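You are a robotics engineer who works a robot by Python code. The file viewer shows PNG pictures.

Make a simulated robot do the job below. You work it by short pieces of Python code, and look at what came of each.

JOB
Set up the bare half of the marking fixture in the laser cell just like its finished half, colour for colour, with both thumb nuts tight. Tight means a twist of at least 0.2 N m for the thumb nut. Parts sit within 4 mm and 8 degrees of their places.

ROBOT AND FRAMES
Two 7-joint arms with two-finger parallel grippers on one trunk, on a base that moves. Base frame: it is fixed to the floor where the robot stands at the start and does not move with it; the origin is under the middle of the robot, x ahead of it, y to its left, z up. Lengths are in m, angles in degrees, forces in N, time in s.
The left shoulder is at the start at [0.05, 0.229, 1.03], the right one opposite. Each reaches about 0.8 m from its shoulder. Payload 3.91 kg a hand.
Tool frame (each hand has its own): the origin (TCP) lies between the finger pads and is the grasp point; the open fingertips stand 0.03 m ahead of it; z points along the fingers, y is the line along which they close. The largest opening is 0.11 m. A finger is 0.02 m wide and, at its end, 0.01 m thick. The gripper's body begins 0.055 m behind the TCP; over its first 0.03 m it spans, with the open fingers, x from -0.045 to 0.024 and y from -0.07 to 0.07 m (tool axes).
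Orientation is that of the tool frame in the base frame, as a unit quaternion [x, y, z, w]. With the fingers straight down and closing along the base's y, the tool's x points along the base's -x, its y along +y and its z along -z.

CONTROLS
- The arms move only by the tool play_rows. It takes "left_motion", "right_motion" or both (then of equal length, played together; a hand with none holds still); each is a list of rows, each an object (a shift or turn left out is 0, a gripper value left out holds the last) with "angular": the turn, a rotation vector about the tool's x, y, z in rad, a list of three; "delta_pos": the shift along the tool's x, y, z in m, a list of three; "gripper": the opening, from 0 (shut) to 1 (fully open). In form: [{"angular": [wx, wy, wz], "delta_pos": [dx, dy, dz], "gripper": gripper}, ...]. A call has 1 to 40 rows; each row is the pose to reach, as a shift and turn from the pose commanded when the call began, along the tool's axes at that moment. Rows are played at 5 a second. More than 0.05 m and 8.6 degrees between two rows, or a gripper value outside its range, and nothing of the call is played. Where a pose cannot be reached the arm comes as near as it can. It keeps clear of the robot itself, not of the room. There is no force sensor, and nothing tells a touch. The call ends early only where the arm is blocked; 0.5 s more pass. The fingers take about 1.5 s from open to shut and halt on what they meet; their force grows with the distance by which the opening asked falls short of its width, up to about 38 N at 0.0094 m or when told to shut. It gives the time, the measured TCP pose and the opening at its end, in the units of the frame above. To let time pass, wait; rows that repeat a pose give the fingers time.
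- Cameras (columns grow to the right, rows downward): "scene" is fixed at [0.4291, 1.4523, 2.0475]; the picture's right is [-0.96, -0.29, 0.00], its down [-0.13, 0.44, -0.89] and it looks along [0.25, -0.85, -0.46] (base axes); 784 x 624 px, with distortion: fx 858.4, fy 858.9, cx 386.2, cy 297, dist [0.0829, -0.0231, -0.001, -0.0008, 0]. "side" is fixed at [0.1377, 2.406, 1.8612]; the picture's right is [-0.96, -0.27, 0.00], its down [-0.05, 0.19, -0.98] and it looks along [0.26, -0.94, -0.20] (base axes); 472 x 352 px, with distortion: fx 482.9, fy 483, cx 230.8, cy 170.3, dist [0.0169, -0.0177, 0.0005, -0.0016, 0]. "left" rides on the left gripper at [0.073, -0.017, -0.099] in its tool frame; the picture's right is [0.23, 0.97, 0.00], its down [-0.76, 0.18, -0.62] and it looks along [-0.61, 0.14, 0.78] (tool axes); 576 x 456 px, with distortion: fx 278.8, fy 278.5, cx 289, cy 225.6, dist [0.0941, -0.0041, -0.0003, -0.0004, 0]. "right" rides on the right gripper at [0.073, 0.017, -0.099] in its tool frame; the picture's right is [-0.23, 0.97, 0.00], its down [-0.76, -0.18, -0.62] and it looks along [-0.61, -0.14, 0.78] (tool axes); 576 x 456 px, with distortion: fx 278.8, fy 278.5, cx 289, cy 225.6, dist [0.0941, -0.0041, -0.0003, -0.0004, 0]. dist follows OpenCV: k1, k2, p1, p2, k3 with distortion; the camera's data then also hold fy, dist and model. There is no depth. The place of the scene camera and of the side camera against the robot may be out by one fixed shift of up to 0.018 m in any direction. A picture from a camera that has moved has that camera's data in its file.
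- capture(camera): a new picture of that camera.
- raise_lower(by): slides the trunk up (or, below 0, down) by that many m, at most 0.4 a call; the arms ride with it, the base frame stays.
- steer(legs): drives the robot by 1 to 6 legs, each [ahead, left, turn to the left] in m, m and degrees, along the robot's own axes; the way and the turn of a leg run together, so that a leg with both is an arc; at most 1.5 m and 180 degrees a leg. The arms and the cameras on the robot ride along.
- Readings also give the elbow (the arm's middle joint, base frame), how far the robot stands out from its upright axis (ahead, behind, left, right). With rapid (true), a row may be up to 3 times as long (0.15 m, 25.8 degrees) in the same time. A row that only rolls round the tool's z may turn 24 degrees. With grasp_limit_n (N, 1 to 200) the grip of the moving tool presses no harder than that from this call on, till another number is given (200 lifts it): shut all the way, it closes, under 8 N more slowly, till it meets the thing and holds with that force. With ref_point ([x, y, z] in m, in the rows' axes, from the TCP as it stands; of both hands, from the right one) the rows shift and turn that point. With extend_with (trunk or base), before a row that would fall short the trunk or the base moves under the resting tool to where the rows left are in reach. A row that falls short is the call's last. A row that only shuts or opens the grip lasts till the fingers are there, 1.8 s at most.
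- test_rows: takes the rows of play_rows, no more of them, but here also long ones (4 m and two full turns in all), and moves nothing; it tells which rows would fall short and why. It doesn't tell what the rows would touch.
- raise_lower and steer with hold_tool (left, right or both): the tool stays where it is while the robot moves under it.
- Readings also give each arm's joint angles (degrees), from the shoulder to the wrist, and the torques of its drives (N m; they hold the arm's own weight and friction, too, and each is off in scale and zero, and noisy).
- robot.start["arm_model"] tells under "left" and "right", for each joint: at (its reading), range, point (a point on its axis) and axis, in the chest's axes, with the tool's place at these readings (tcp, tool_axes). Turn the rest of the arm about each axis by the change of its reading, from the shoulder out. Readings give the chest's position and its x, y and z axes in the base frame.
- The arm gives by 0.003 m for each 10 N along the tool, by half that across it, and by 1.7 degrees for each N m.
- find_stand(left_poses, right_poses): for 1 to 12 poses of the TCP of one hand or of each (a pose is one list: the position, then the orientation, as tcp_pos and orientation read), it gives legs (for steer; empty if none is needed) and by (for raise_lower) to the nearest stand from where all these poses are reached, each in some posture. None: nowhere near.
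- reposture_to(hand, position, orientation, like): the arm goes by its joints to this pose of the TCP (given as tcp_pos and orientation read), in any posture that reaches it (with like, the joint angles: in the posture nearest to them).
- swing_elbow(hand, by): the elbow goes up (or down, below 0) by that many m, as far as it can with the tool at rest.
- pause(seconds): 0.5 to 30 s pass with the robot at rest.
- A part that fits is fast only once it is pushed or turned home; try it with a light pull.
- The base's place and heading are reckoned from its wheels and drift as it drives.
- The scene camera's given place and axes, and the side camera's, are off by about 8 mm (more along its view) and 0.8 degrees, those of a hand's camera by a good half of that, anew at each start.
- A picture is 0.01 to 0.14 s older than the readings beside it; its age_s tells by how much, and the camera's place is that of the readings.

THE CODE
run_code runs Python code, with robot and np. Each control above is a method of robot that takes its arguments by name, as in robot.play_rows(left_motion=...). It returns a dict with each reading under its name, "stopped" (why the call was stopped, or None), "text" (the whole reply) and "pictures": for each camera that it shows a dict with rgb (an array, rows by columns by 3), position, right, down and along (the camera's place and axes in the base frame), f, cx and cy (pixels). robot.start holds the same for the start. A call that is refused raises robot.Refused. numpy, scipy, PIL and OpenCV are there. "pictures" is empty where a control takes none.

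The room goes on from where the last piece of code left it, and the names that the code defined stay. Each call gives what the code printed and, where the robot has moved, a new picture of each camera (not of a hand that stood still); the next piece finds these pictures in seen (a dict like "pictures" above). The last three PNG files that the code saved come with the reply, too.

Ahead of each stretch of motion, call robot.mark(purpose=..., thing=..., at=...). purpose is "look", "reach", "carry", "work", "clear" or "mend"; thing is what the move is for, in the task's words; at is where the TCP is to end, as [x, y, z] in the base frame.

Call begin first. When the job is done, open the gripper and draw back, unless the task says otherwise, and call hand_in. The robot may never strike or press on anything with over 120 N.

Request:
begin()

```text
The code runs in /workdir/runs/start0.
t: 0.0
left_tcp_pos: [0.461, 0.106, 1.2258]
left_orientation: [0.0, 1.0, 0.0, 0.002]
left_width: 0.1101
left_joint angles: [143.8, 7.8, -117.6, 46.2, -39.6, 115.2, -143.4]
left_joint torques: [13.75, 1.93, 2.59, -3.58, 0.06, 0.12, -0.07]
left_elbow: [0.2402, 0.2553, 1.274]
right_tcp_pos: [0.313, -0.1624, 1.2684]
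right_orientation: [0.0, 1.0, 0.001, 0.0]
right_width: 0.11
right_joint angles: [169.4, 23.4, -126.0, 75.4, -24.7, 115.2, -136.6]
right_joint torques: [6.54, -1.17, 1.98, -4.4, 0.01, 0.06, -0.04]
right_elbow: [0.1159, -0.3375, 1.315]
trunk travel left (down, up): [-0.25, 0.253]
robot x, y, heading: [0.0033, 0.0022, -0.1]
stands out: [0.508, 0.295, 0.328, 0.412]
chest position: [0.0001, -0.0012, 1.031]
chest axes: [[1.0, 0.0, 0.0], [0.0, 1.0, 0.0], [0.0, 0.0, 1.0]]
at 0 s; pictures: scene, right, left, side
```

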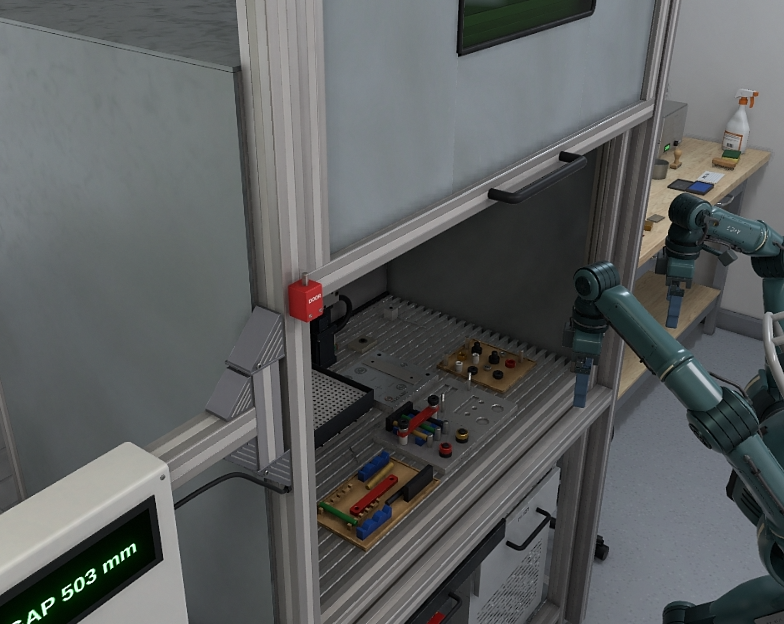

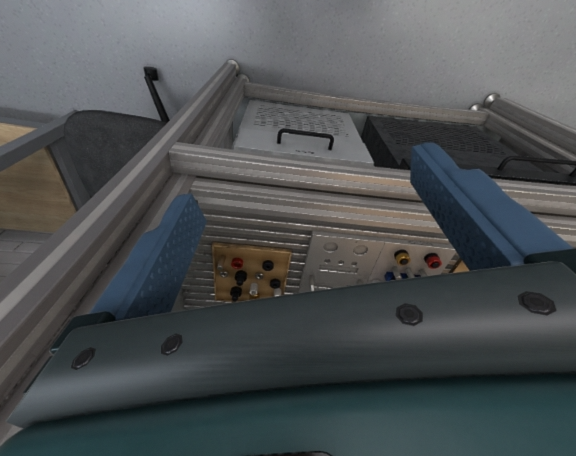

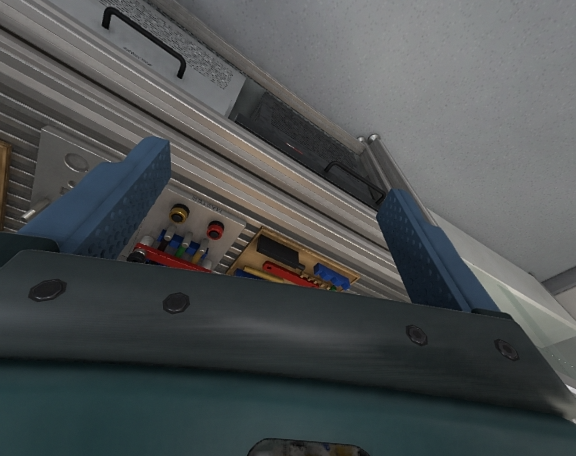

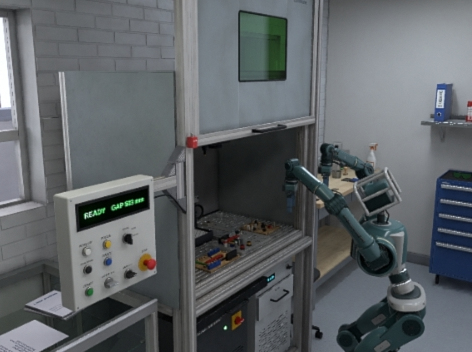

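```python
import cv2, json
from PIL import Image
S=robot.start
print(S.keys())
for k,v in S['pictures'].items():
    print(k,{a:b for a,b in v.items() if a!='rgb'})
print(S['arm_model'])
def crop(p,box,s,name):
    im=Image.fromarray(p['rgb']).crop(box); im=im.resize((int(im.width*s),int(im.height*s)),Image.BICUBIC); im.save(name)
crop(S['pictures']['scene'],(300,300,580,570),5,'a.png')
crop(S['pictures']['right'],(180,200,500,320),5,'b.png')
crop(S['pictures']['left'],(0,100,380,320),4,'c.png')
```

```text
dict_keys(['stopped', 'text', 't', 'left_tcp_pos', 'left_orientation', 'left_width', 'left_joint angles', 'left_joint torques', 'left_elbow', 'right_tcp_pos', 'right_orientation', 'right_width', 'right_joint angles', 'right_joint torques', 'right_elbow', 'trunk travel left (down, up)', 'robot x, y, heading', 'stands out', 'chest position', 'chest axes', 'pictures', 'arm_model'])
scene {'position': array([0.4291, 1.4523, 2.0475]), 'right': array([-0.9582, -0.286 ,  0.    ]), 'down': array([-0.131 ,  0.439 , -0.8889]), 'along': array([ 0.2542, -0.8518, -0.4581]), 'f': 858.4, 'cx': 386.2, 'cy': 297.0, 'fy': 858.9, 'dist': array([ 0.0829, -0.0231, -0.001 , -0.0008,  0.    ]), 'model': 'radial', 'age_s': 0.041}
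right {'position': array([ 0.2401, -0.1459,  1.3672]), 'right': array([0.2284, 0.9736, 0.0024]), 'down': array([ 0.7605, -0.1799,  0.624 ]), 'along': array([ 0.6079, -0.1407, -0.7815]), 'f': 278.8, 'cx': 289.0, 'cy': 225.6, 'fy': 278.5, 'dist': array([ 0.0941, -0.0041, -0.0003, -0.0004,  0.    ]), 'model': 'radial', 'age_s': 0.028}
left {'position': array([0.3868, 0.0895, 1.3251]), 'right': array([-0.2259,  0.9742, -0.0013]), 'down': array([0.7602, 0.1771, 0.625 ]), 'along': array([ 0.6091,  0.1401, -0.7806]), 'f': 278.8, 'cx': 289.0, 'cy': 225.6, 'fy': 278.5, 'dist': array([ 0.0941, -0.0041, -0.0003, -0.0004,  0.    ]), 'model': 'radial', 'age_s': 0.03}
side {'position': array([0.1377, 2.406 , 1.8612]), 'right': array([-0.9629, -0.2699,  0.    ]), 'down': array([-0.0529,  0.1886, -0.9806]), 'along': array([ 0.2647, -0.9442, -0.1959]), 'f': 482.9, 'cx': 230.8, 'cy': 170.3, 'fy': 483.0, 'dist': array([ 0.0169, -0.0177,  0.0005, -0.0016,  0.    ]), 'model': 'radial', 'age_s': 0.034}
{'left': {'at': [143.82, 7.82, -117.56, 46.17, -39.56, 115.16, -143.44], 'range': [[-66.0, 170.0], [-23.0, 147.0], [-147.0, 147.0], [2.0, 144.0], [-164.0, 164.0], [-115.0, 115.0], [-172.0, 172.0]], 'point': [[0.05, 0.1646, 0.0], [0.05, 0.229, 0.0], [0.1044, 0.2417, 0.0744], [0.2402, 0.2536, 0.2444], [0.3122, 0.216, 0.2993], [0.4602, 0.1059, 0.3864], [0.4604, 0.106, 0.3314]], 'axis': [[0.0, -1.0, 0.0], [-0.8071, 0.0, 0.5903], [-0.5849, -0.136, -0.7996], [0.6784, 0.4583, -0.5742], [-0.7258, 0.5394, -0.427], [0.5957, 0.8032, 0.0022], [-0.0029, -0.0005, 1.0]], 'slides': [False, False, False, False, False, False, False], 'tcp': [0.4608, 0.106, 0.1965], 'tool_axes': [[-1.0, 0.0001, -0.0029], [0.0001, 1.0, 0.0005], [0.0029, 0.0005, -1.0]]}, 'right': {'at': [169.35, 23.39, -125.99, 75.43, -24.66, 115.16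, -136.61], 'range': [[-66.0, 170.0], [-23.0, 147.0], [-147.0, 147.0], [2.0, 144.0], [-164.0, 164.0], [-115.0, 115.0], [-172.0, 172.0]], 'point': [[0.05, -0.1646, 0.0], [0.05, -0.229, 0.0], [0.0658, -0.2659, 0.0839], [0.1153, -0.3372, 0.2838], [0.1786, -0.2892, 0.3412], [0.3131, -0.1629, 0.4284], [0.3131, -0.1628, 0.3734]], 'axis': [[0.0, -1.0, 0.0], [0.9828, 0.0, -0.1847], [0.1696, -0.3969, 0.902], [-0.7521, 0.5393, 0.3787], [0.659, 0.619, 0.4273], [-0.6852, 0.7284, 0.0016], [0.0006, 0.0028, -1.0]], 'slides': [False, False, False, False, False, False, False], 'tcp': [0.3132, -0.1624, 0.2384], 'tool_axes': [[-1.0, 0.0024, -0.0006], [0.0024, 1.0, 0.0028], [0.0006, 0.0028, -1.0]]}}
at 0 s; pictures: a.png, b.png, c.png
```

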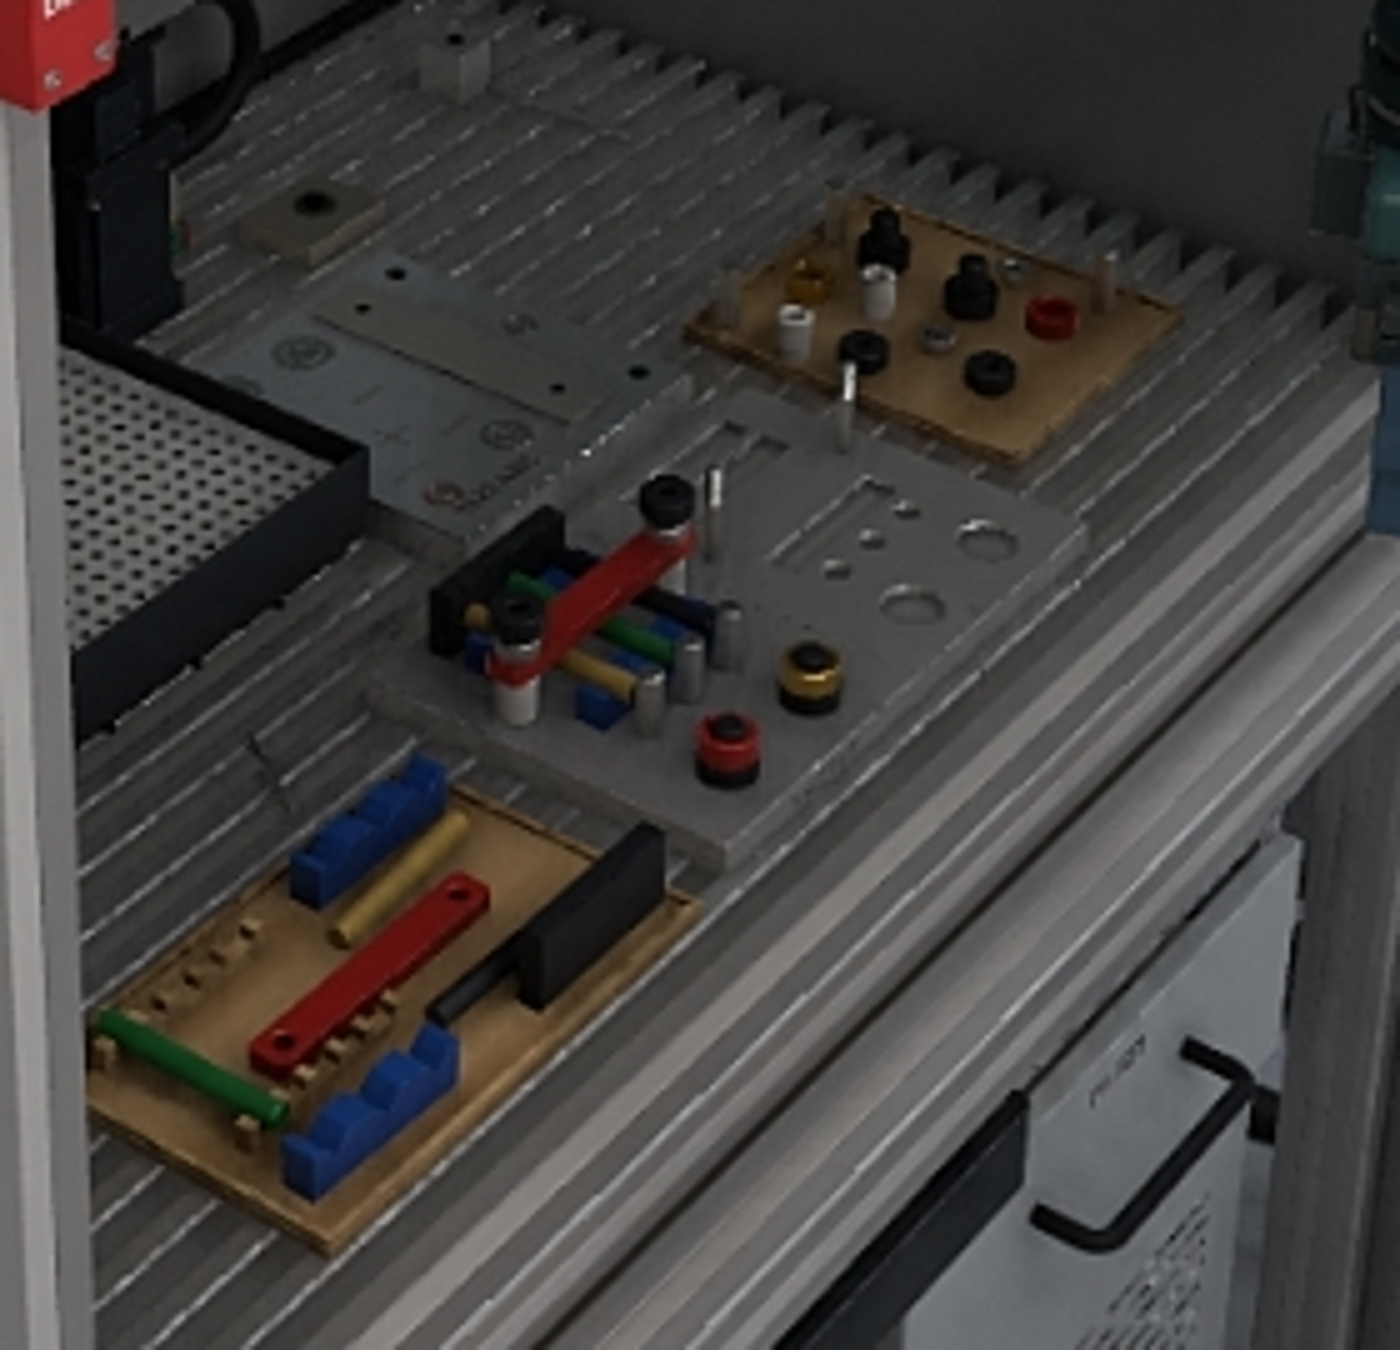

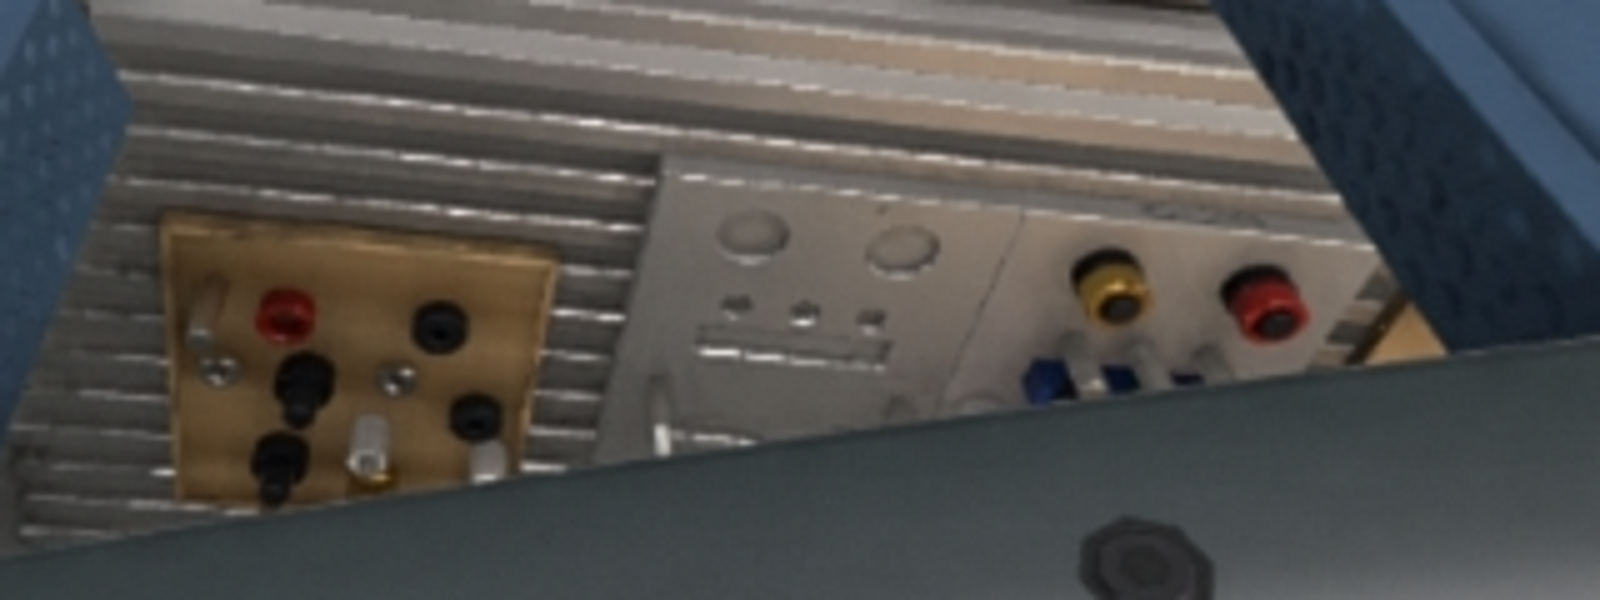

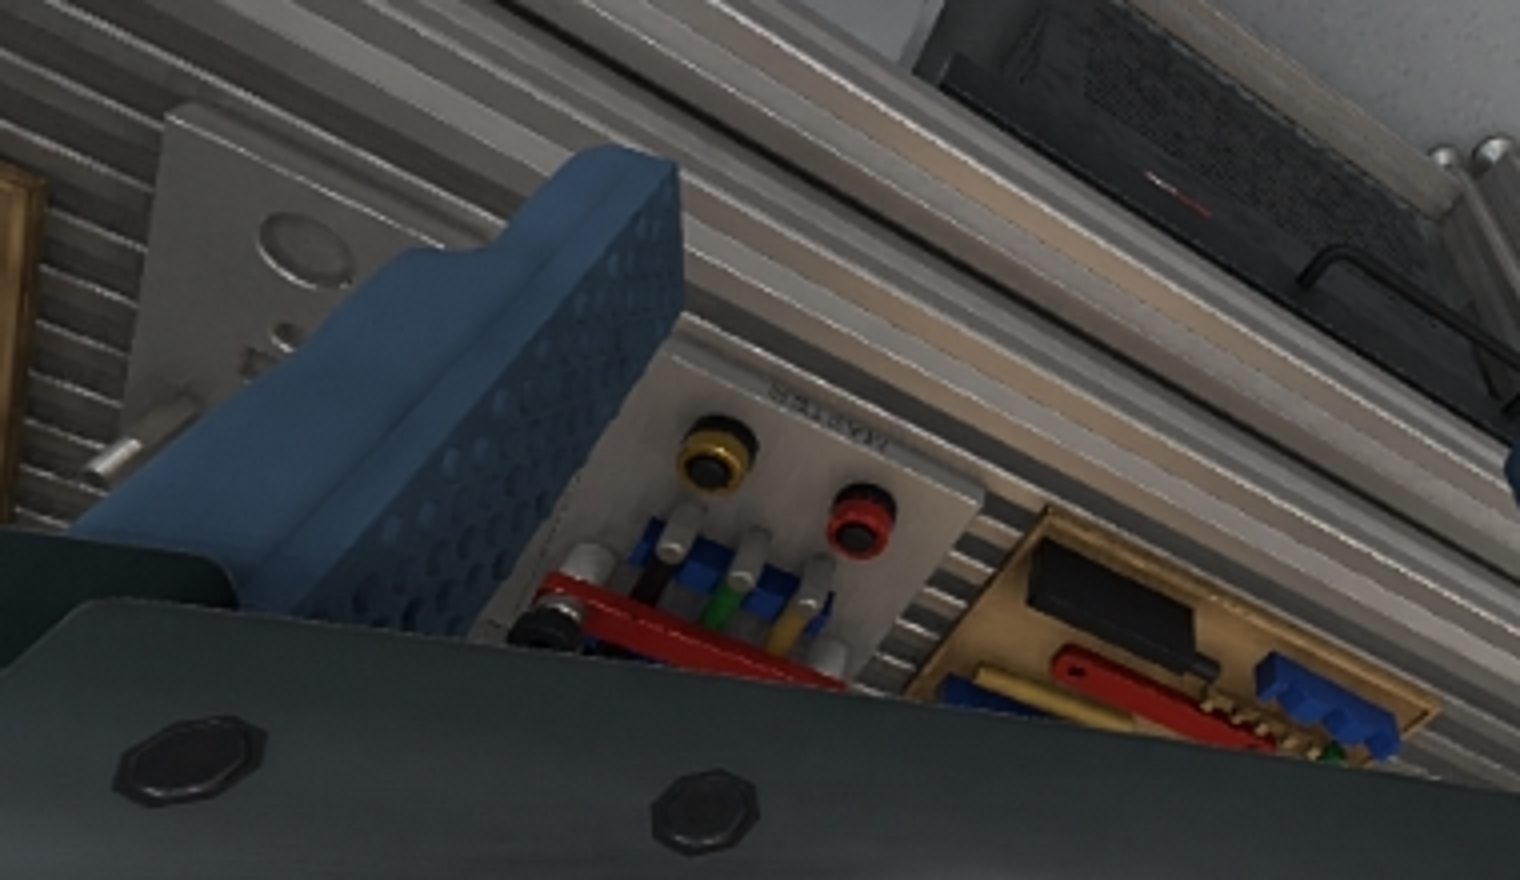

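```python
from scipy.spatial.transform import Rotation as Rot
from scipy.optimize import least_squares
np.set_printoptions(precision=4,suppress=True,linewidth=160)
def Kof(p): return np.array([[p['f'],0,p['cx']],[0,p['fy'],p['cy']],[0,0,1.]])
def Rof(p):
    R=np.array([p['right'],p['down'],p['along']],float).T
    u,s,vt=np.linalg.svd(R); return u@vt
def ray(p,uv):
    n=cv2.undistortPointsIter(np.array([[uv]],float),Kof(p),np.array(p['dist']),None,None,(3,100,1e-9))[0,0]
    d=Rof(p)@np.array([n[0],n[1],1]); return np.array(p['position']),d/np.linalg.norm(d)
def proj(p,X):
    X=np.atleast_2d(X).astype(float); c=(X-p['position'])@Rof(p)
    return cv2.projectPoints(c,np.zeros(3),np.zeros(3),Kof(p),np.array(p['dist']))[0][:,0]
def onz(p,uv,z):
    o,d=ray(p,uv); return o+d*(z-o[2])/d[2]
def tri(obs):
    A=np.zeros((3,3));b=np.zeros(3);rs=[ray(p,uv) for p,uv in obs]
    for o,d in rs:
        M=np.eye(3)-np.outer(d,d);A+=M;b+=M@o
    X=np.linalg.solve(A,b)
    return X,np.array([np.linalg.norm(np.cross(X-o,d)) for o,d in rs])
def uc(x0,y0,s): return lambda x,y:(x0+(x+.5)/s-.5,y0+(y+.5)/s-.5)
P0=S['pictures']
a=uc(300,300,5);b=uc(180,200,5);c=uc(0,100,4)
sc,r0,l0=P0['scene'],P0['right'],P0['left']
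print('gold',tri([(sc,a(811,655)),(r0,b(1120,307)),(l0,c(712,472))]))
print('red',tri([(sc,a(729,727)),(r0,b(1275,323)),(l0,c(856,537))]))
print('hole R',tri([(sc,a(988,540)),(r0,b(753,235)),(l0,c(305,250))]))
print('hole L',tri([(sc,a(912,604)),(r0,b(903,250))]))
print('corner R',tri([(sc,a(1088,525)),(r0,b(665,175)),(l0,c(167,117))]))
print('corner L',tri([(sc,a(725,848)),(l0,c(980,503))]))
print('stud',tri([(sc,a(850,365)),(l0,c(97,472))]))
print('redring',tri([(sc,a(1052,310)),(r0,b(286,320))]))
print('door handle', tri([(sc,(512,197)),(P0['side'],(258,131))]))
crop(P0['side'],(160,100,400,352),5,'a.png')
crop(P0['scene'],(280,100,784,624),2.5,'b.png')
```

```text
gold (array([ 0.6973, -0.0182,  0.9636]), array([0.0039, 0.0048, 0.006 ]))
red (array([0.7193, 0.0401, 0.9637]), array([0.0038, 0.0056, 0.0067]))
hole R (array([ 0.6445, -0.1567,  0.9427]), array([0.0045, 0.0047, 0.0072]))
hole L (array([ 0.67  , -0.0934,  0.9425]), array([0.0024, 0.0024]))
corner R (array([ 0.6046, -0.1859,  0.9413]), array([0.0045, 0.0041, 0.0074]))
corner L (array([0.7129, 0.0814, 0.933 ]), array([0.0021, 0.0021]))
stud (array([ 0.7282, -0.2254,  0.9791]), array([0.0014, 0.0014]))
redring (array([ 0.6523, -0.3597,  0.9398]), array([0.0019, 0.0019]))
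door handle (array([0.5933, 0.3048, 1.6134]), array([0.0074, 0.0074]))
at 0 s; pictures: a.png, b.png
```

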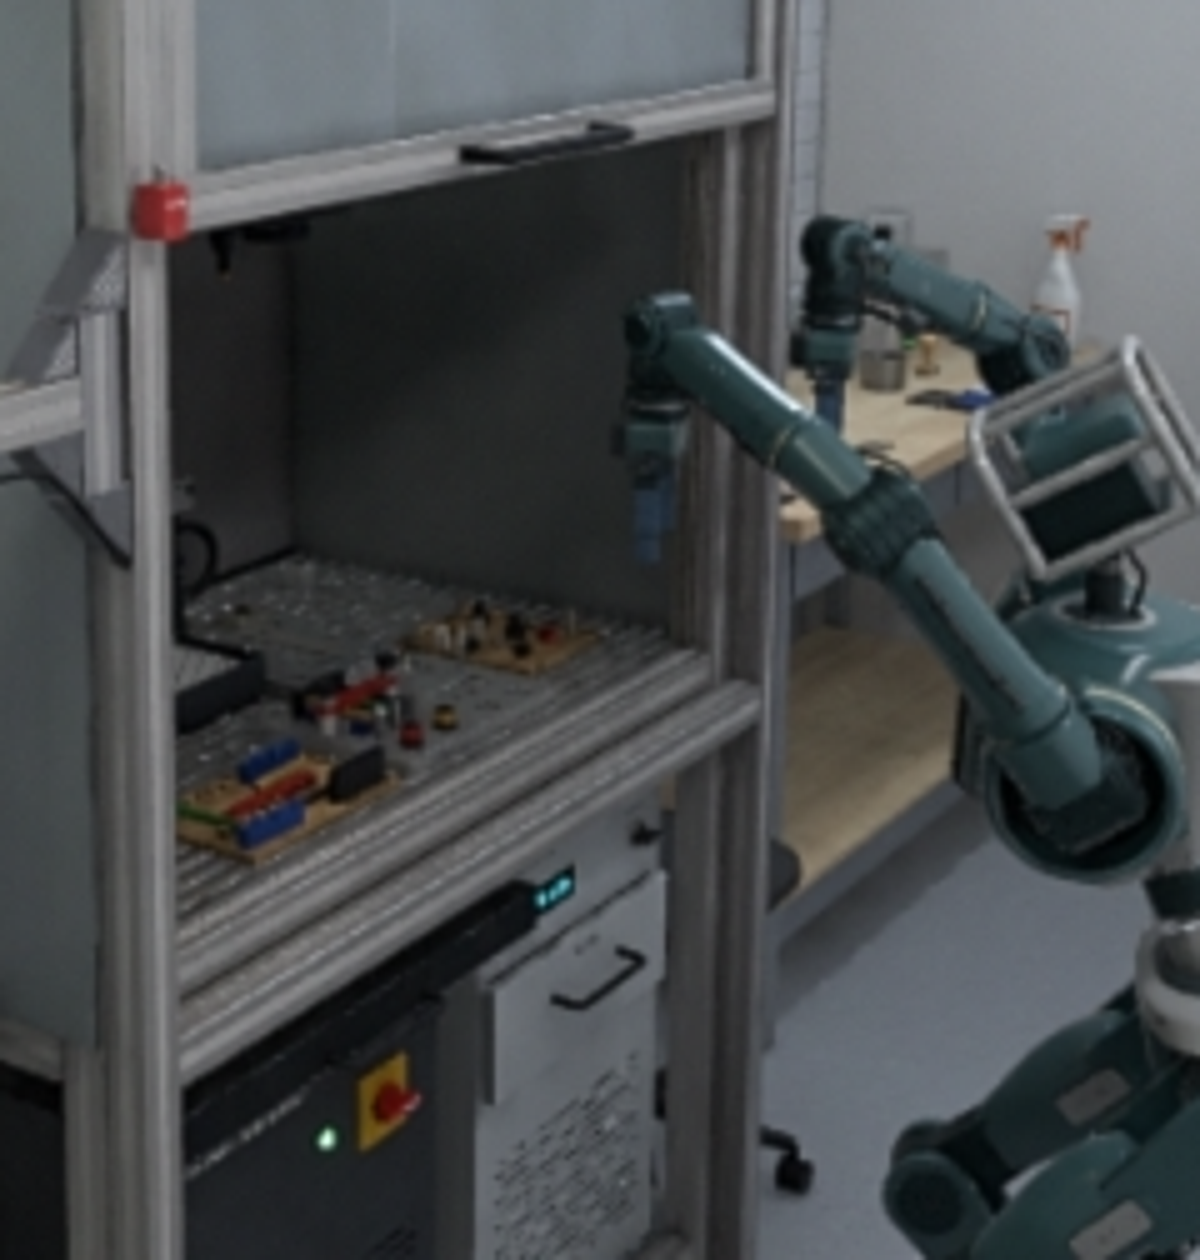

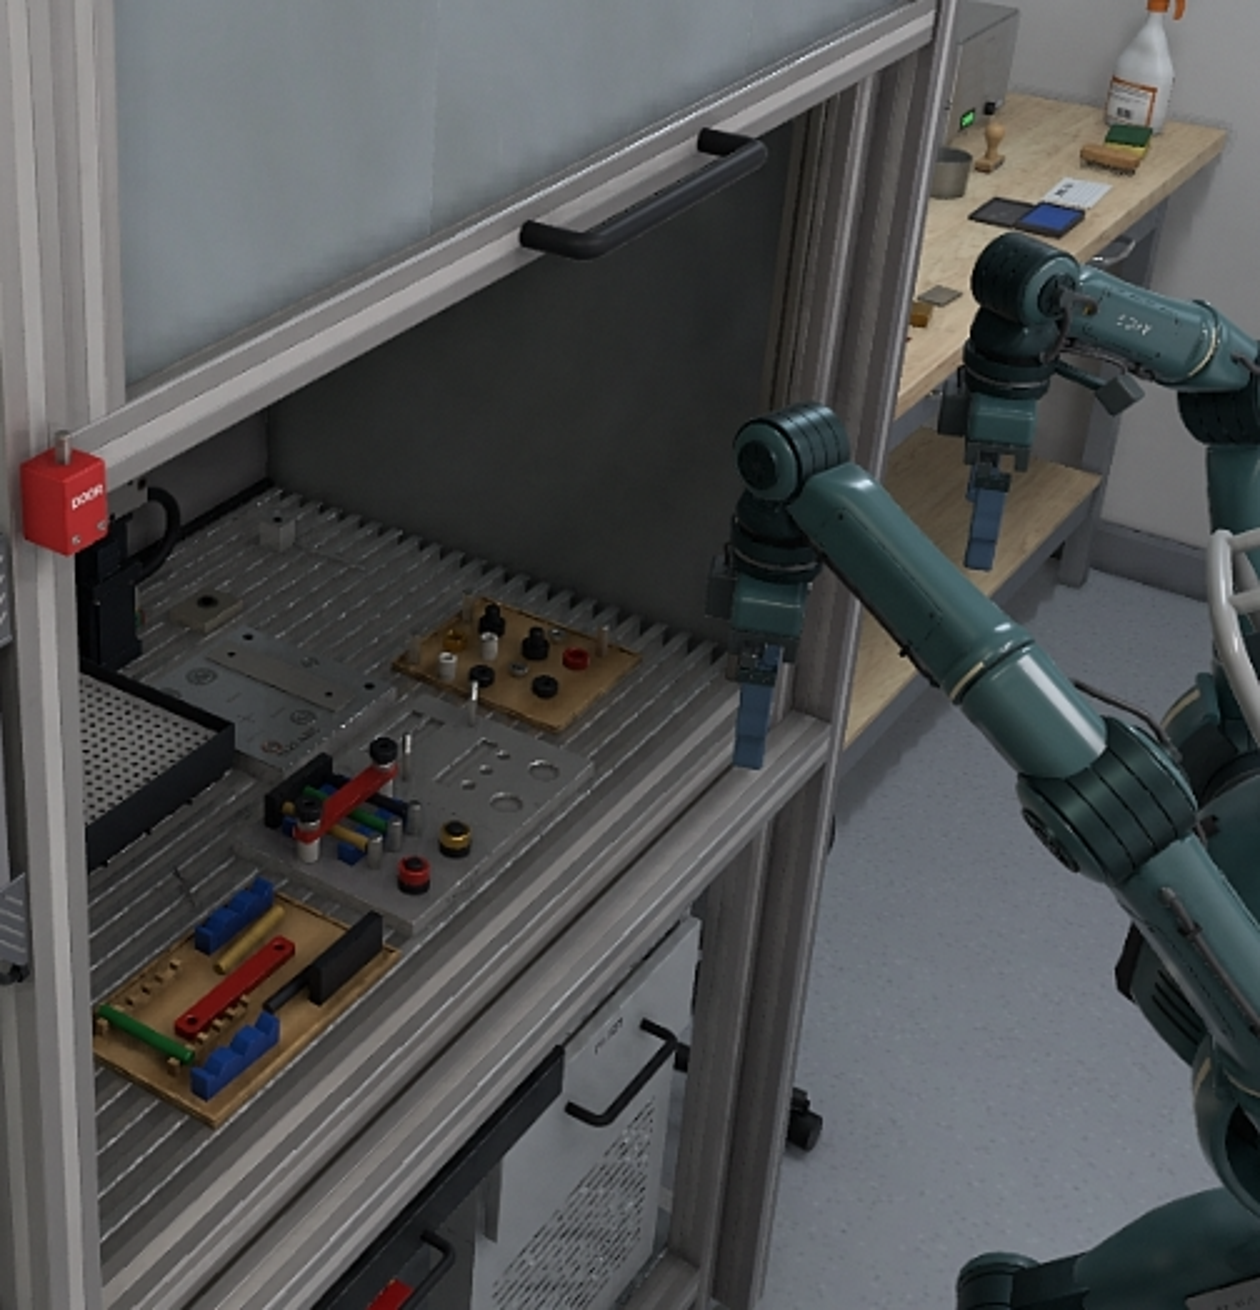

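```python
sd=P0['side']; e=uc(160,100,5); g=uc(280,100,2.5)
ang=np.radians(-22)
U=np.array([np.cos(ang),np.sin(ang),0]);V=np.array([-np.sin(ang),np.cos(ang),0]);Z=np.array([0,0,1.])
def cell(X): return np.array([X@U,X@V,X[2]])
def onu(p,uv,u):
    o,d=ray(p,uv); return o+d*(u-o@U)/(d@U)
for n,pt,z in [('plate FL',a(725,848),.94),('plate FR',a(1088,525),.94),('plate BL',a(365,690),.94),('plate BR',a(745,390),.94),
   ('trayL FL',a(330,1245),.93),('trayL FR',a(703,905),.93),('trayL BR',a(450,785),.93),
   ('trayR FL',a(1015,460),.93),('trayR FR',a(1187,318),.93),('trayR BR',a(860,197),.93),('trayR BL',a(682,330),.93),
   ('table FR',g(728,680),.92),('table BR',g(272,487),.92),('sill R',g(826,735),.92),('sill L',g(105,1290),.92),('blk tray',a(365,447),.96),('blk tray2',a(75,655),.96)]:
    X=onz(sc,pt,z); print(n,X,cell(X))
for n,pa,pb in [('handle L base',g(527,233),e(465,155)),('handle R base',g(705,140),e(595,130)),('door R bottom',g(930,45),e(772,120)),('sill R top',g(828,730),e(755,690)),('switch',g(62,432),e(158,170))]:
    X,r=tri([(sc,pa),(sd,pb)]); print(n,X,cell(X),r)
for u in (.54,.56,.58,.6):
  print(u,[cell(onu(sc,q,u)) for q in (g(930,45),g(105,490),g(105,1290),g(826,735))])
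# hand cam view of the front
for n,p,pt,z in [('sill',r0,(172,150),.92),('sill',r0,(400,170),.92),('sill in',r0,(172,168),.92),('foot R',r0,(234,65),0.0),('foot L',r0,(493,99),0.0),('foot L',l0,(375,139),0)]:
    X=onz(p,pt,z);print(n,X,cell(X))
```

```text
plate FL [0.713  0.0877 0.94  ] [0.6283 0.3484 0.94  ]
plate FR [ 0.608 -0.183  0.94 ] [0.6323 0.0581 0.94  ]
plate BL [0.8842 0.0288 0.94  ] [0.809  0.3579 0.94  ]
plate BR [ 0.7816 -0.2482  0.94  ] [0.8176 0.0627 0.94  ]
trayL FL [0.8014 0.3344 0.93  ] [0.6178 0.6103 0.93  ]
trayL FR [0.7159 0.1127 0.93  ] [0.6216 0.3727 0.93  ]
trayL BR [0.8347 0.0682 0.93  ] [0.7484 0.3759 0.93  ]
trayR FL [ 0.6505 -0.241   0.93  ] [0.6934 0.0203 0.93  ]
trayR FR [ 0.5908 -0.3904  0.93  ] [ 0.6941 -0.1406  0.93  ]
trayR BR [ 0.769  -0.4611  0.93  ] [ 0.8857 -0.1394  0.93  ]
trayR BL [ 0.8266 -0.3078  0.93  ] [0.8817 0.0243 0.93  ]
table FR [ 0.5079 -0.3912  0.92  ] [ 0.6175 -0.1725  0.92  ]
table BR [ 1.0529 -0.6611  0.92  ] [ 1.2239 -0.2185  0.92  ]
sill R [ 0.4109 -0.3204  0.92  ] [ 0.501  -0.1431  0.92  ]
sill L [0.8275 0.4905 0.92  ] [0.5835 0.7648 0.92  ]
blk tray [ 0.931  -0.1207  0.96  ] [0.9085 0.2368 0.96  ]
blk tray2 [1.0012 0.066  0.96  ] [0.9036 0.4363 0.96  ]
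handle L base [0.6244 0.2881 1.6113] [0.4711 0.501  1.6113] [0.0048 0.0048]
handle R base [0.5417 0.1042 1.6172] [0.4632 0.2995 1.6172] [0.0019 0.0019]
door R bottom [ 0.4096 -0.238   1.5966] [ 0.4689 -0.0672  1.5966] [0.0003 0.0003]
sill R top [ 0.4131 -0.3296  0.918 ] [ 0.5065 -0.1508  0.918 ] [0.0039 0.0039]
switch [0.7759 0.652  1.633 ] [0.4752 0.8952 1.633 ] [0.0122 0.0122]
0.54 [array([ 0.54  , -0.2501,  1.5444]), array([0.54  , 0.7828, 1.5369]), array([0.54  , 0.809 , 0.9872]), array([ 0.54  , -0.2427,  0.852 ])]
0.56 [array([ 0.56  , -0.3013,  1.5298]), array([0.56  , 0.7616, 1.5221]), array([0.56  , 0.7887, 0.9563]), array([ 0.56  , -0.2937,  0.8171])]
0.58 [array([ 0.58  , -0.3525,  1.5151]), array([0.58  , 0.7405, 1.5072]), array([0.58  , 0.7683, 0.9254]), array([ 0.58  , -0.3447,  0.7823])]
0.6 [array([ 0.6   , -0.4037,  1.5004]), array([0.6   , 0.7194, 1.4923]), array([0.6   , 0.748 , 0.8945]), array([ 0.6   , -0.3957,  0.7475])]
sill [ 0.3875 -0.3782  0.92  ] [ 0.5009 -0.2055  0.92  ]
sill [ 0.5116 -0.0094  0.92  ] [0.4779 0.1829 0.92  ]
sill in [ 0.4171 -0.3942  0.92  ] [ 0.5344 -0.2092  0.92  ]
foot R [ 0.4091 -0.4194  0.    ] [ 0.5365 -0.2356  0.    ]
foot L [0.814  0.6487 0.    ] [0.5117 0.9064 0.    ]
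foot L [0.807  0.6096 0.    ] [0.5199 0.8675 0.    ]
at 0 s; pictures: none, as the robot has not moved
```

```python
ang=np.radians(-21.5)
U=np.array([np.cos(ang),np.sin(ang),0]);V=np.array([-np.sin(ang),np.cos(ang),0])
def W(u,v,z): return u*U+v*V+z*Z
def Rdown(yaw_deg):  # yaw about base z, 0 = tool x along base -x
    return Rot.from_euler('z',yaw_deg,degrees=True)*Rot.from_quat([0,1,0,0])
def pose(p,R): return [float(x) for x in list(p)+list(R.as_quat())]
for n,pt,z in [('pin1',a(835,240),.93),('pin2',a(730,322),.93),('pin3',a(1105,305),.93),('gold',a(812,290),.93),('puck1',a(885,262),.93),('puck2',a(972,305),.93),('sp1',a(880,310),.93),('sp2',a(797,352),.93),('nut1',a(863,358),.93),('nut2',a(990,380),.93),('w1',a(938,340),.93),('w2',a(1015,270),.93),('red',a(1052,322),.93),
  ('V1',a(370,850),.93),('V2',a(372,1140),.93),('green',a(190,1065),.945),('bar',a(370,975),.935),('fence',a(597,950),.93),('yellow',a(400,880),.935),('stud1',a(847,448),.94),('stud2',a(712,555),.94),('slot',a(690,470),.94)]:
    X=onz(sc,pt,z); print(n,cell(X))
R0=Rdown(-21.5)
lp=[pose(W(.79,.13,.975),R0),pose(W(.74,.58,.96),R0),pose(W(.64,.55,.96),R0),pose(W(.79,.13,.975),Rdown(-21.5-90))]
rp=[pose(W(.87,-.1,.96),R0),pose(W(.87,0.02,.96),R0),pose(W(.76,.19,1.0),R0),pose(W(.65,.1,.97),R0)]
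print(robot.find_stand(left_poses=lp,right_poses=rp))
print(robot.find_stand(left_poses=lp))
print(robot.find_stand(right_poses=rp))
print(robot.find_stand(right_poses=[pose(W(1.0,0.2,.96),R0)]))
print(robot.find_stand(right_poses=[pose(W(.95,0.2,.96),R0)]))
print(robot.find_stand(right_poses=[pose(W(.9,0.2,.96),R0)]))
```

```text
pin1 [ 0.8705 -0.1025  0.93  ]
pin2 [ 0.8676 -0.0042  0.93  ]
pin3 [ 0.7307 -0.1324  0.93  ]
gold [ 0.8526 -0.0545  0.93  ]
puck1 [ 0.8387 -0.0999  0.93  ]
puck2 [ 0.7824 -0.0916  0.93  ]
sp1 [ 0.8156 -0.0594  0.93  ]
sp2 [ 0.8262 -0.0015  0.93  ]
nut1 [ 0.7979 -0.0168  0.93  ]
nut2 [ 0.7391 -0.038   0.93  ]
w1 [ 0.7781 -0.0534  0.93  ]
w2 [ 0.7832 -0.1337  0.93  ]
red [ 0.743  -0.1023  0.93  ]
V1 [0.7513 0.4229 0.93  ]
V2 [0.6449 0.5536 0.93  ]
green [0.7136 0.5773 0.945 ]
bar [0.6996 0.487  0.935 ]
fence [0.6421 0.4156 0.93  ]
yellow [0.7261 0.435  0.935 ]
stud1 [0.7527 0.0673 0.94  ]
stud2 [0.7527 0.1773 0.94  ]
slot [0.7995 0.1276 0.94  ]
{'stopped': None, 'text': 'legs: None\nby: None', 'legs': None, 'by': None, 'pictures': {}}
{'stopped': None, 'text': 'legs: [[0.225, 0.075, 0.0], [0.0, 0.0, -60.0]]\nby: 0.0', 'legs': [[0.225, 0.075, 0.0], [0.0, 0.0, -60.0]], 'by': 0.0, 'pictures': {}}
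{'stopped': None, 'text': 'legs: [[0.225, -0.075, 0.0], [0.0, 0.0, 15.0]]\nby: 0.1', 'legs': [[0.225, -0.075, 0.0], [0.0, 0.0, 15.0]], 'by': 0.1, 'pictures': {}}
{'stopped': None, 'text': 'legs: [[0.3, 0.15, 0.0], [0.0, 0.0, 60.0]]\nby: 0.1', 'legs': [[0.3, 0.15, 0.0], [0.0, 0.0, 60.0]], 'by': 0.1, 'pictures': {}}
{'stopped': None, 'text': 'legs: [[0.3, 0.15, 0.0], [0.0, 0.0, 60.0]]\nby: 0.1', 'legs': [[0.3, 0.15, 0.0], [0.0, 0.0, 60.0]], 'by': 0.1, 'pictures': {}}
{'stopped': None, 'text': 'legs: [[0.3, 0.15, 0.0], [0.0, 0.0, 30.0]]\nby: 0.0', 'legs': [[0.3, 0.15, 0.0], [0.0, 0.0, 30.0]], 'by': 0.0, 'pictures': {}}
at 0 s; pictures: scene, side
```

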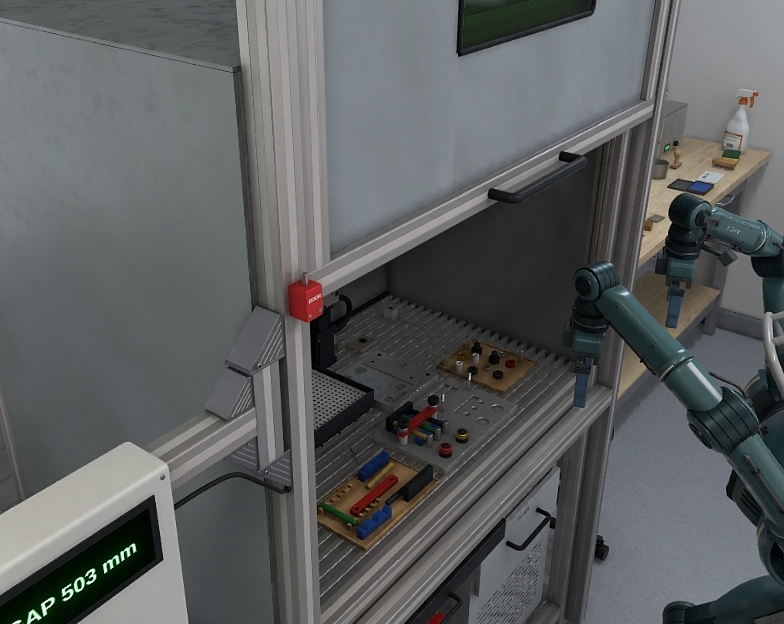

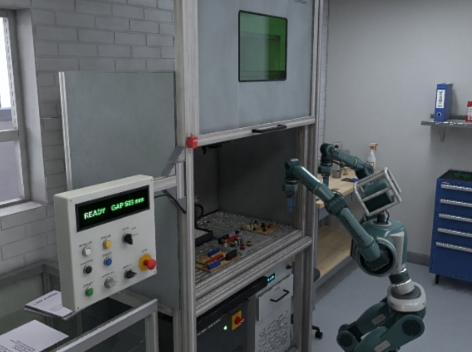

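```python
AM=S['arm_model']['left']
at=np.array(AM['at']);PT=np.array(AM['point']);AX=np.array(AM['axis']);AX/=np.linalg.norm(AX,axis=1)[:,None]
RNG=np.array(AM['range']);T0=np.array(AM['tcp']);TA=np.array(AM['tool_axes']).T
u_,s_,v_=np.linalg.svd(TA);TA=u_@v_
def fk(q):
    R=np.eye(3);t=np.zeros(3);pts=[]
    for i in range(7):
        pts.append(R@PT[i]+t)
        Ri=Rot.from_rotvec(AX[i]*np.radians(q[i]-at[i])).as_matrix()
        t=t+R@(PT[i]-Ri@PT[i]);R=R@Ri
    return R@T0+t,R@TA,np.array(pts)
print(fk(at)); print(fk(np.zeros(7)))
lp=[pose(W(.88,-.11,.96),R0),pose(W(.88,0,.96),R0),pose(W(.73,-.14,.96),R0),pose(W(.72,.59,.96),R0),pose(W(.64,.56,.96),R0),pose(W(.80,.13,.975),Rdown(-21.5-90)),pose(W(.75,.07,1.05),R0),pose(W(.65,.15,.97),R0)]
print(robot.find_stand(left_poses=lp)['text'])
lp=[pose(W(.91,-.11,.96),R0),pose(W(.75,.6,.96),R0)]
print(robot.find_stand(left_poses=lp)['text'])
for uu in (.95,1.0,1.03,1.06): print(uu,robot.find_stand(left_poses=[pose(W(uu,0.1,.96),R0)])['text'])
for px in [(0,0),(144,0),(288,0),(432,0),(575,0)]: print(onz(r0,px,0.0),onz(r0,px,0.25))
print('knee',tri([(sc,(664,617)),(sd,(338,337))]))
for yy in (0,.1): 
    o,d=ray(sd,(337,338));print(o+d*(yy-o[1])/d[1])
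```

```text
(array([0.4608, 0.106 , 0.1965]), array([[-1.    ,  0.0001,  0.0029],
       [ 0.0001,  1.    ,  0.0005],
       [-0.0029,  0.0005, -1.    ]]), array([[0.05  , 0.1646, 0.    ],
       [0.05  , 0.229 , 0.    ],
       [0.1044, 0.2417, 0.0744],
       [0.2402, 0.2536, 0.2444],
       [0.3122, 0.216 , 0.2993],
       [0.4602, 0.1059, 0.3864],
       [0.4604, 0.106 , 0.3314]]))
(array([ 0.05  ,  0.2289, -0.7999]), array([[-1.    , -0.0001, -0.0002],
       [-0.0001,  1.    ,  0.0001],
       [ 0.0002,  0.0001, -1.    ]]), array([[ 0.05  ,  0.1646,  0.    ],
       [ 0.05  ,  0.229 ,  0.    ],
       [ 0.05  ,  0.229 , -0.093 ],
       [ 0.07  ,  0.2291, -0.31  ],
       [ 0.05  ,  0.229 , -0.406 ],
       [ 0.05  ,  0.229 , -0.61  ],
       [ 0.05  ,  0.229 , -0.665 ]]))
legs: [[0.225, -0.075, 0.0], [0.0, 0.0, -60.0]]
by: 0.1
legs: [[0.225, -0.075, 0.0], [0.0, 0.0, -60.0]]
by: 0.1
0.95 legs: [[0.225, -0.075, 0.0], [0.0, 0.0, -90.0]]
by: 0.1
1.0 legs: [[0.225, -0.075, 0.0], [0.0, 0.0, -90.0]]
by: 0.1
1.03 legs: [[0.225, -0.075, 0.0], [0.0, 0.0, -90.0]]
by: 0.1
1.06 legs: None
by: None
[ 0.0723 -1.1538  0.    ] [ 0.103  -0.9695  0.25  ]
[ 0.157  -0.6655  0.    ] [ 0.1722 -0.5705  0.25  ]
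[ 0.2652 -0.152   0.    ] [ 0.2606 -0.1509  0.25  ]
[0.3964 0.3577 0.    ] [0.3678 0.2656 0.25  ]
[0.5374 0.8336 0.    ] [0.483  0.6545 0.25  ]
knee (array([ 0.224 , -0.21  ,  0.3776]), array([0.0058, 0.0058]))
[ 0.2269 -0.      0.4876]
[0.2232 0.1    0.5447]
at 0 s; pictures: scene, side
```

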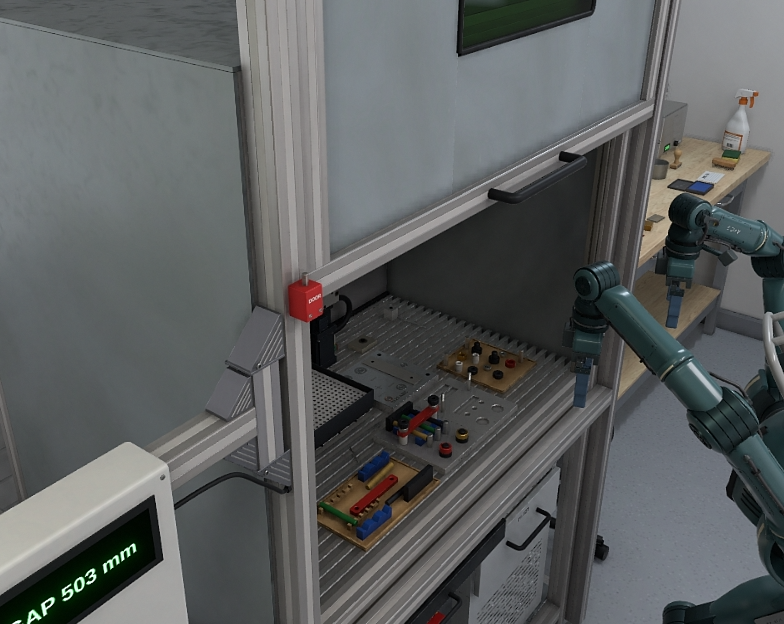

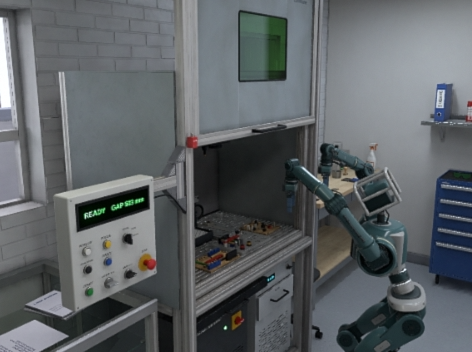

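```python
from scipy.spatial.transform import Slerp
class St: pass
st=St(); st.p=np.array(S['left_tcp_pos']); st.R=Rot.from_quat(S['left_orientation']); st.g=1.0; st.last=S; st.log=[]
def meas(r=None):
    r=r or st.last
    return np.array(r['left_tcp_pos']),Rot.from_quat(r['left_orientation'])
def resync(r):
    st.last=r; st.p,st.R=meas(r)
def plan(wps,p0=None,R0_=None,g0=None,acc=0.5,wmax=40.,blend=0.03):
    """wps: dicts p,R,g,v (speed limit of the leg to it),b (corner radius). gives poses at 5 Hz"""
    p0=st.p if p0 is None else p0; R0_=st.R if R0_ is None else R0_; g0=st.g if g0 is None else g0
    Ps=[np.array(p0,float)];Rs=[R0_];Gs=[g0];Vs=[];Bs=[0]
    for w in wps:
        Ps.append(np.array(w.get('p',Ps[-1]),float));Rs.append(w.get('R',Rs[-1]));Gs.append(w.get('g',Gs[-1]));Vs.append(w.get('v',0.2));Bs.append(w.get('b',blend))
    n=len(wps); L=[max(np.linalg.norm(Ps[i+1]-Ps[i]),1e-6) for i in range(n)]
    N=200; ts=np.linspace(0,n,n*N+1); sl=Slerp(np.arange(n+1),Rot.concatenate(Rs))
    P=np.array([np.interp(ts,np.arange(n+1),[p[k] for p in Ps]) for k in range(3)]).T
    for i in range(1,n):
        f0=min(Bs[i]/L[i-1],.5);f1=min(Bs[i]/L[i],.5)
        if Bs[i]<=0: continue
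        A=Ps[i]+(Ps[i-1]-Ps[i])*f0;B=Ps[i]+(Ps[i+1]-Ps[i])*f1
        m=(ts>i-f0)&(ts<i+f1); s=np.where(ts[m]<i,.5*(ts[m]-i+f0)/f0,.5+.5*(ts[m]-i)/f1)[:,None]
        P[m]=(1-s)**2*A+2*s*(1-s)*Ps[i]+s*s*B
    RR=sl(ts);G=np.interp(ts,np.arange(n+1),Gs)
    dl=np.linalg.norm(np.diff(P,axis=0),axis=1);da=np.degrees((RR[:-1].inv()*RR[1:]).magnitude())
    ds=np.maximum(np.maximum(dl,da*0.002),1e-7); seg=np.minimum(ts[:-1].astype(int),n-1)
    dtm=np.maximum.reduce([dl/np.array(Vs)[seg],da/wmax,np.abs(np.diff(G))/0.6,np.full(len(dl),1e-7)])
    vl=ds/dtm; v=np.r_[0,np.minimum(vl[:-1],vl[1:]),0]
    for i in range(len(ds)): v[i+1]=min(v[i+1],np.sqrt(v[i]**2+2*acc*ds[i]))
    for i in range(len(ds)-1,-1,-1): v[i]=min(v[i],np.sqrt(v[i+1]**2+2*acc*ds[i]))
    T=np.r_[0,np.cumsum(np.maximum(2*ds/np.maximum(v[:-1]+v[1:],1e-9),dtm))]
    k=max(1,int(np.ceil(T[-1]/0.2))); tq=np.interp(np.arange(1,k+1)*T[-1]/k,T,ts); tq[-1]=n
    return [(np.array([np.interp(t,ts,P[:,j]) for j in range(3)]),sl([t])[0],float(np.interp(t,ts,G))) for t in tq]
def rows_of(poses):
    Ri=st.R.inv()
    return [{'delta_pos':[float(x) for x in Ri.apply(p-st.p)],'angular':[float(x) for x in (Ri*R).as_rotvec()],'gripper':float(np.clip(g,0,1))} for p,R,g in poses]
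def play(poses,quiet=False,**kw):
    for i in range(0,len(poses),40):
        ch=poses[i:i+40]
        r=robot.play_rows(left_motion=rows_of(ch),**kw); st.last=r
        st.p,st.R,st.g=ch[-1]
        mp,mR=meas(r); st.log.append((st.p.copy(),st.R,r))
        if r['stopped']:
            print('STOPPED',r['text']); raise RuntimeError('stopped')
    if not quiet: rep()
    return r
def rep():
    r=st.last; mp,mR=meas(r)
    print('t',r['t'],'cell',cell(mp),'err mm',(cell(mp)-cell(st.p))*1e3,'rot err',np.degrees((mR*st.R.inv()).as_rotvec()).round(2),'w',r['left_width'])
    print('  q',r['left_joint angles'],'tau',r['left_joint torques'],'elbow',cell(np.array(r['left_elbow'])),'chest z',r['chest position'][2])
def test(poses): 
    k=max(1,int(np.ceil(len(poses)/39))); ps=poses[k-1::k]
    if ps[-1] is not poses[-1]: ps=ps+[poses[-1]]
    print(robot.test_rows(left_motion=rows_of(ps))['text'])
ps=plan([dict(p=[.36,.36,1.08],R=Rdown(20),b=.12),dict(p=[.21,.44,.96],R=Rdown(40))])
print(len(ps)); test(ps)
```

```text
15
left hand would fall short: row 11, 12, 13, 14, 15 (row 11: joint 1, 6 at its end (1 is at the shoulder); short by 0.011 m and 1.0 degrees; another posture of the arm reaches the last pose; with extend_with the robot looks for a place from which the rows are in reach)
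at 0 s; pictures: scene, side
```

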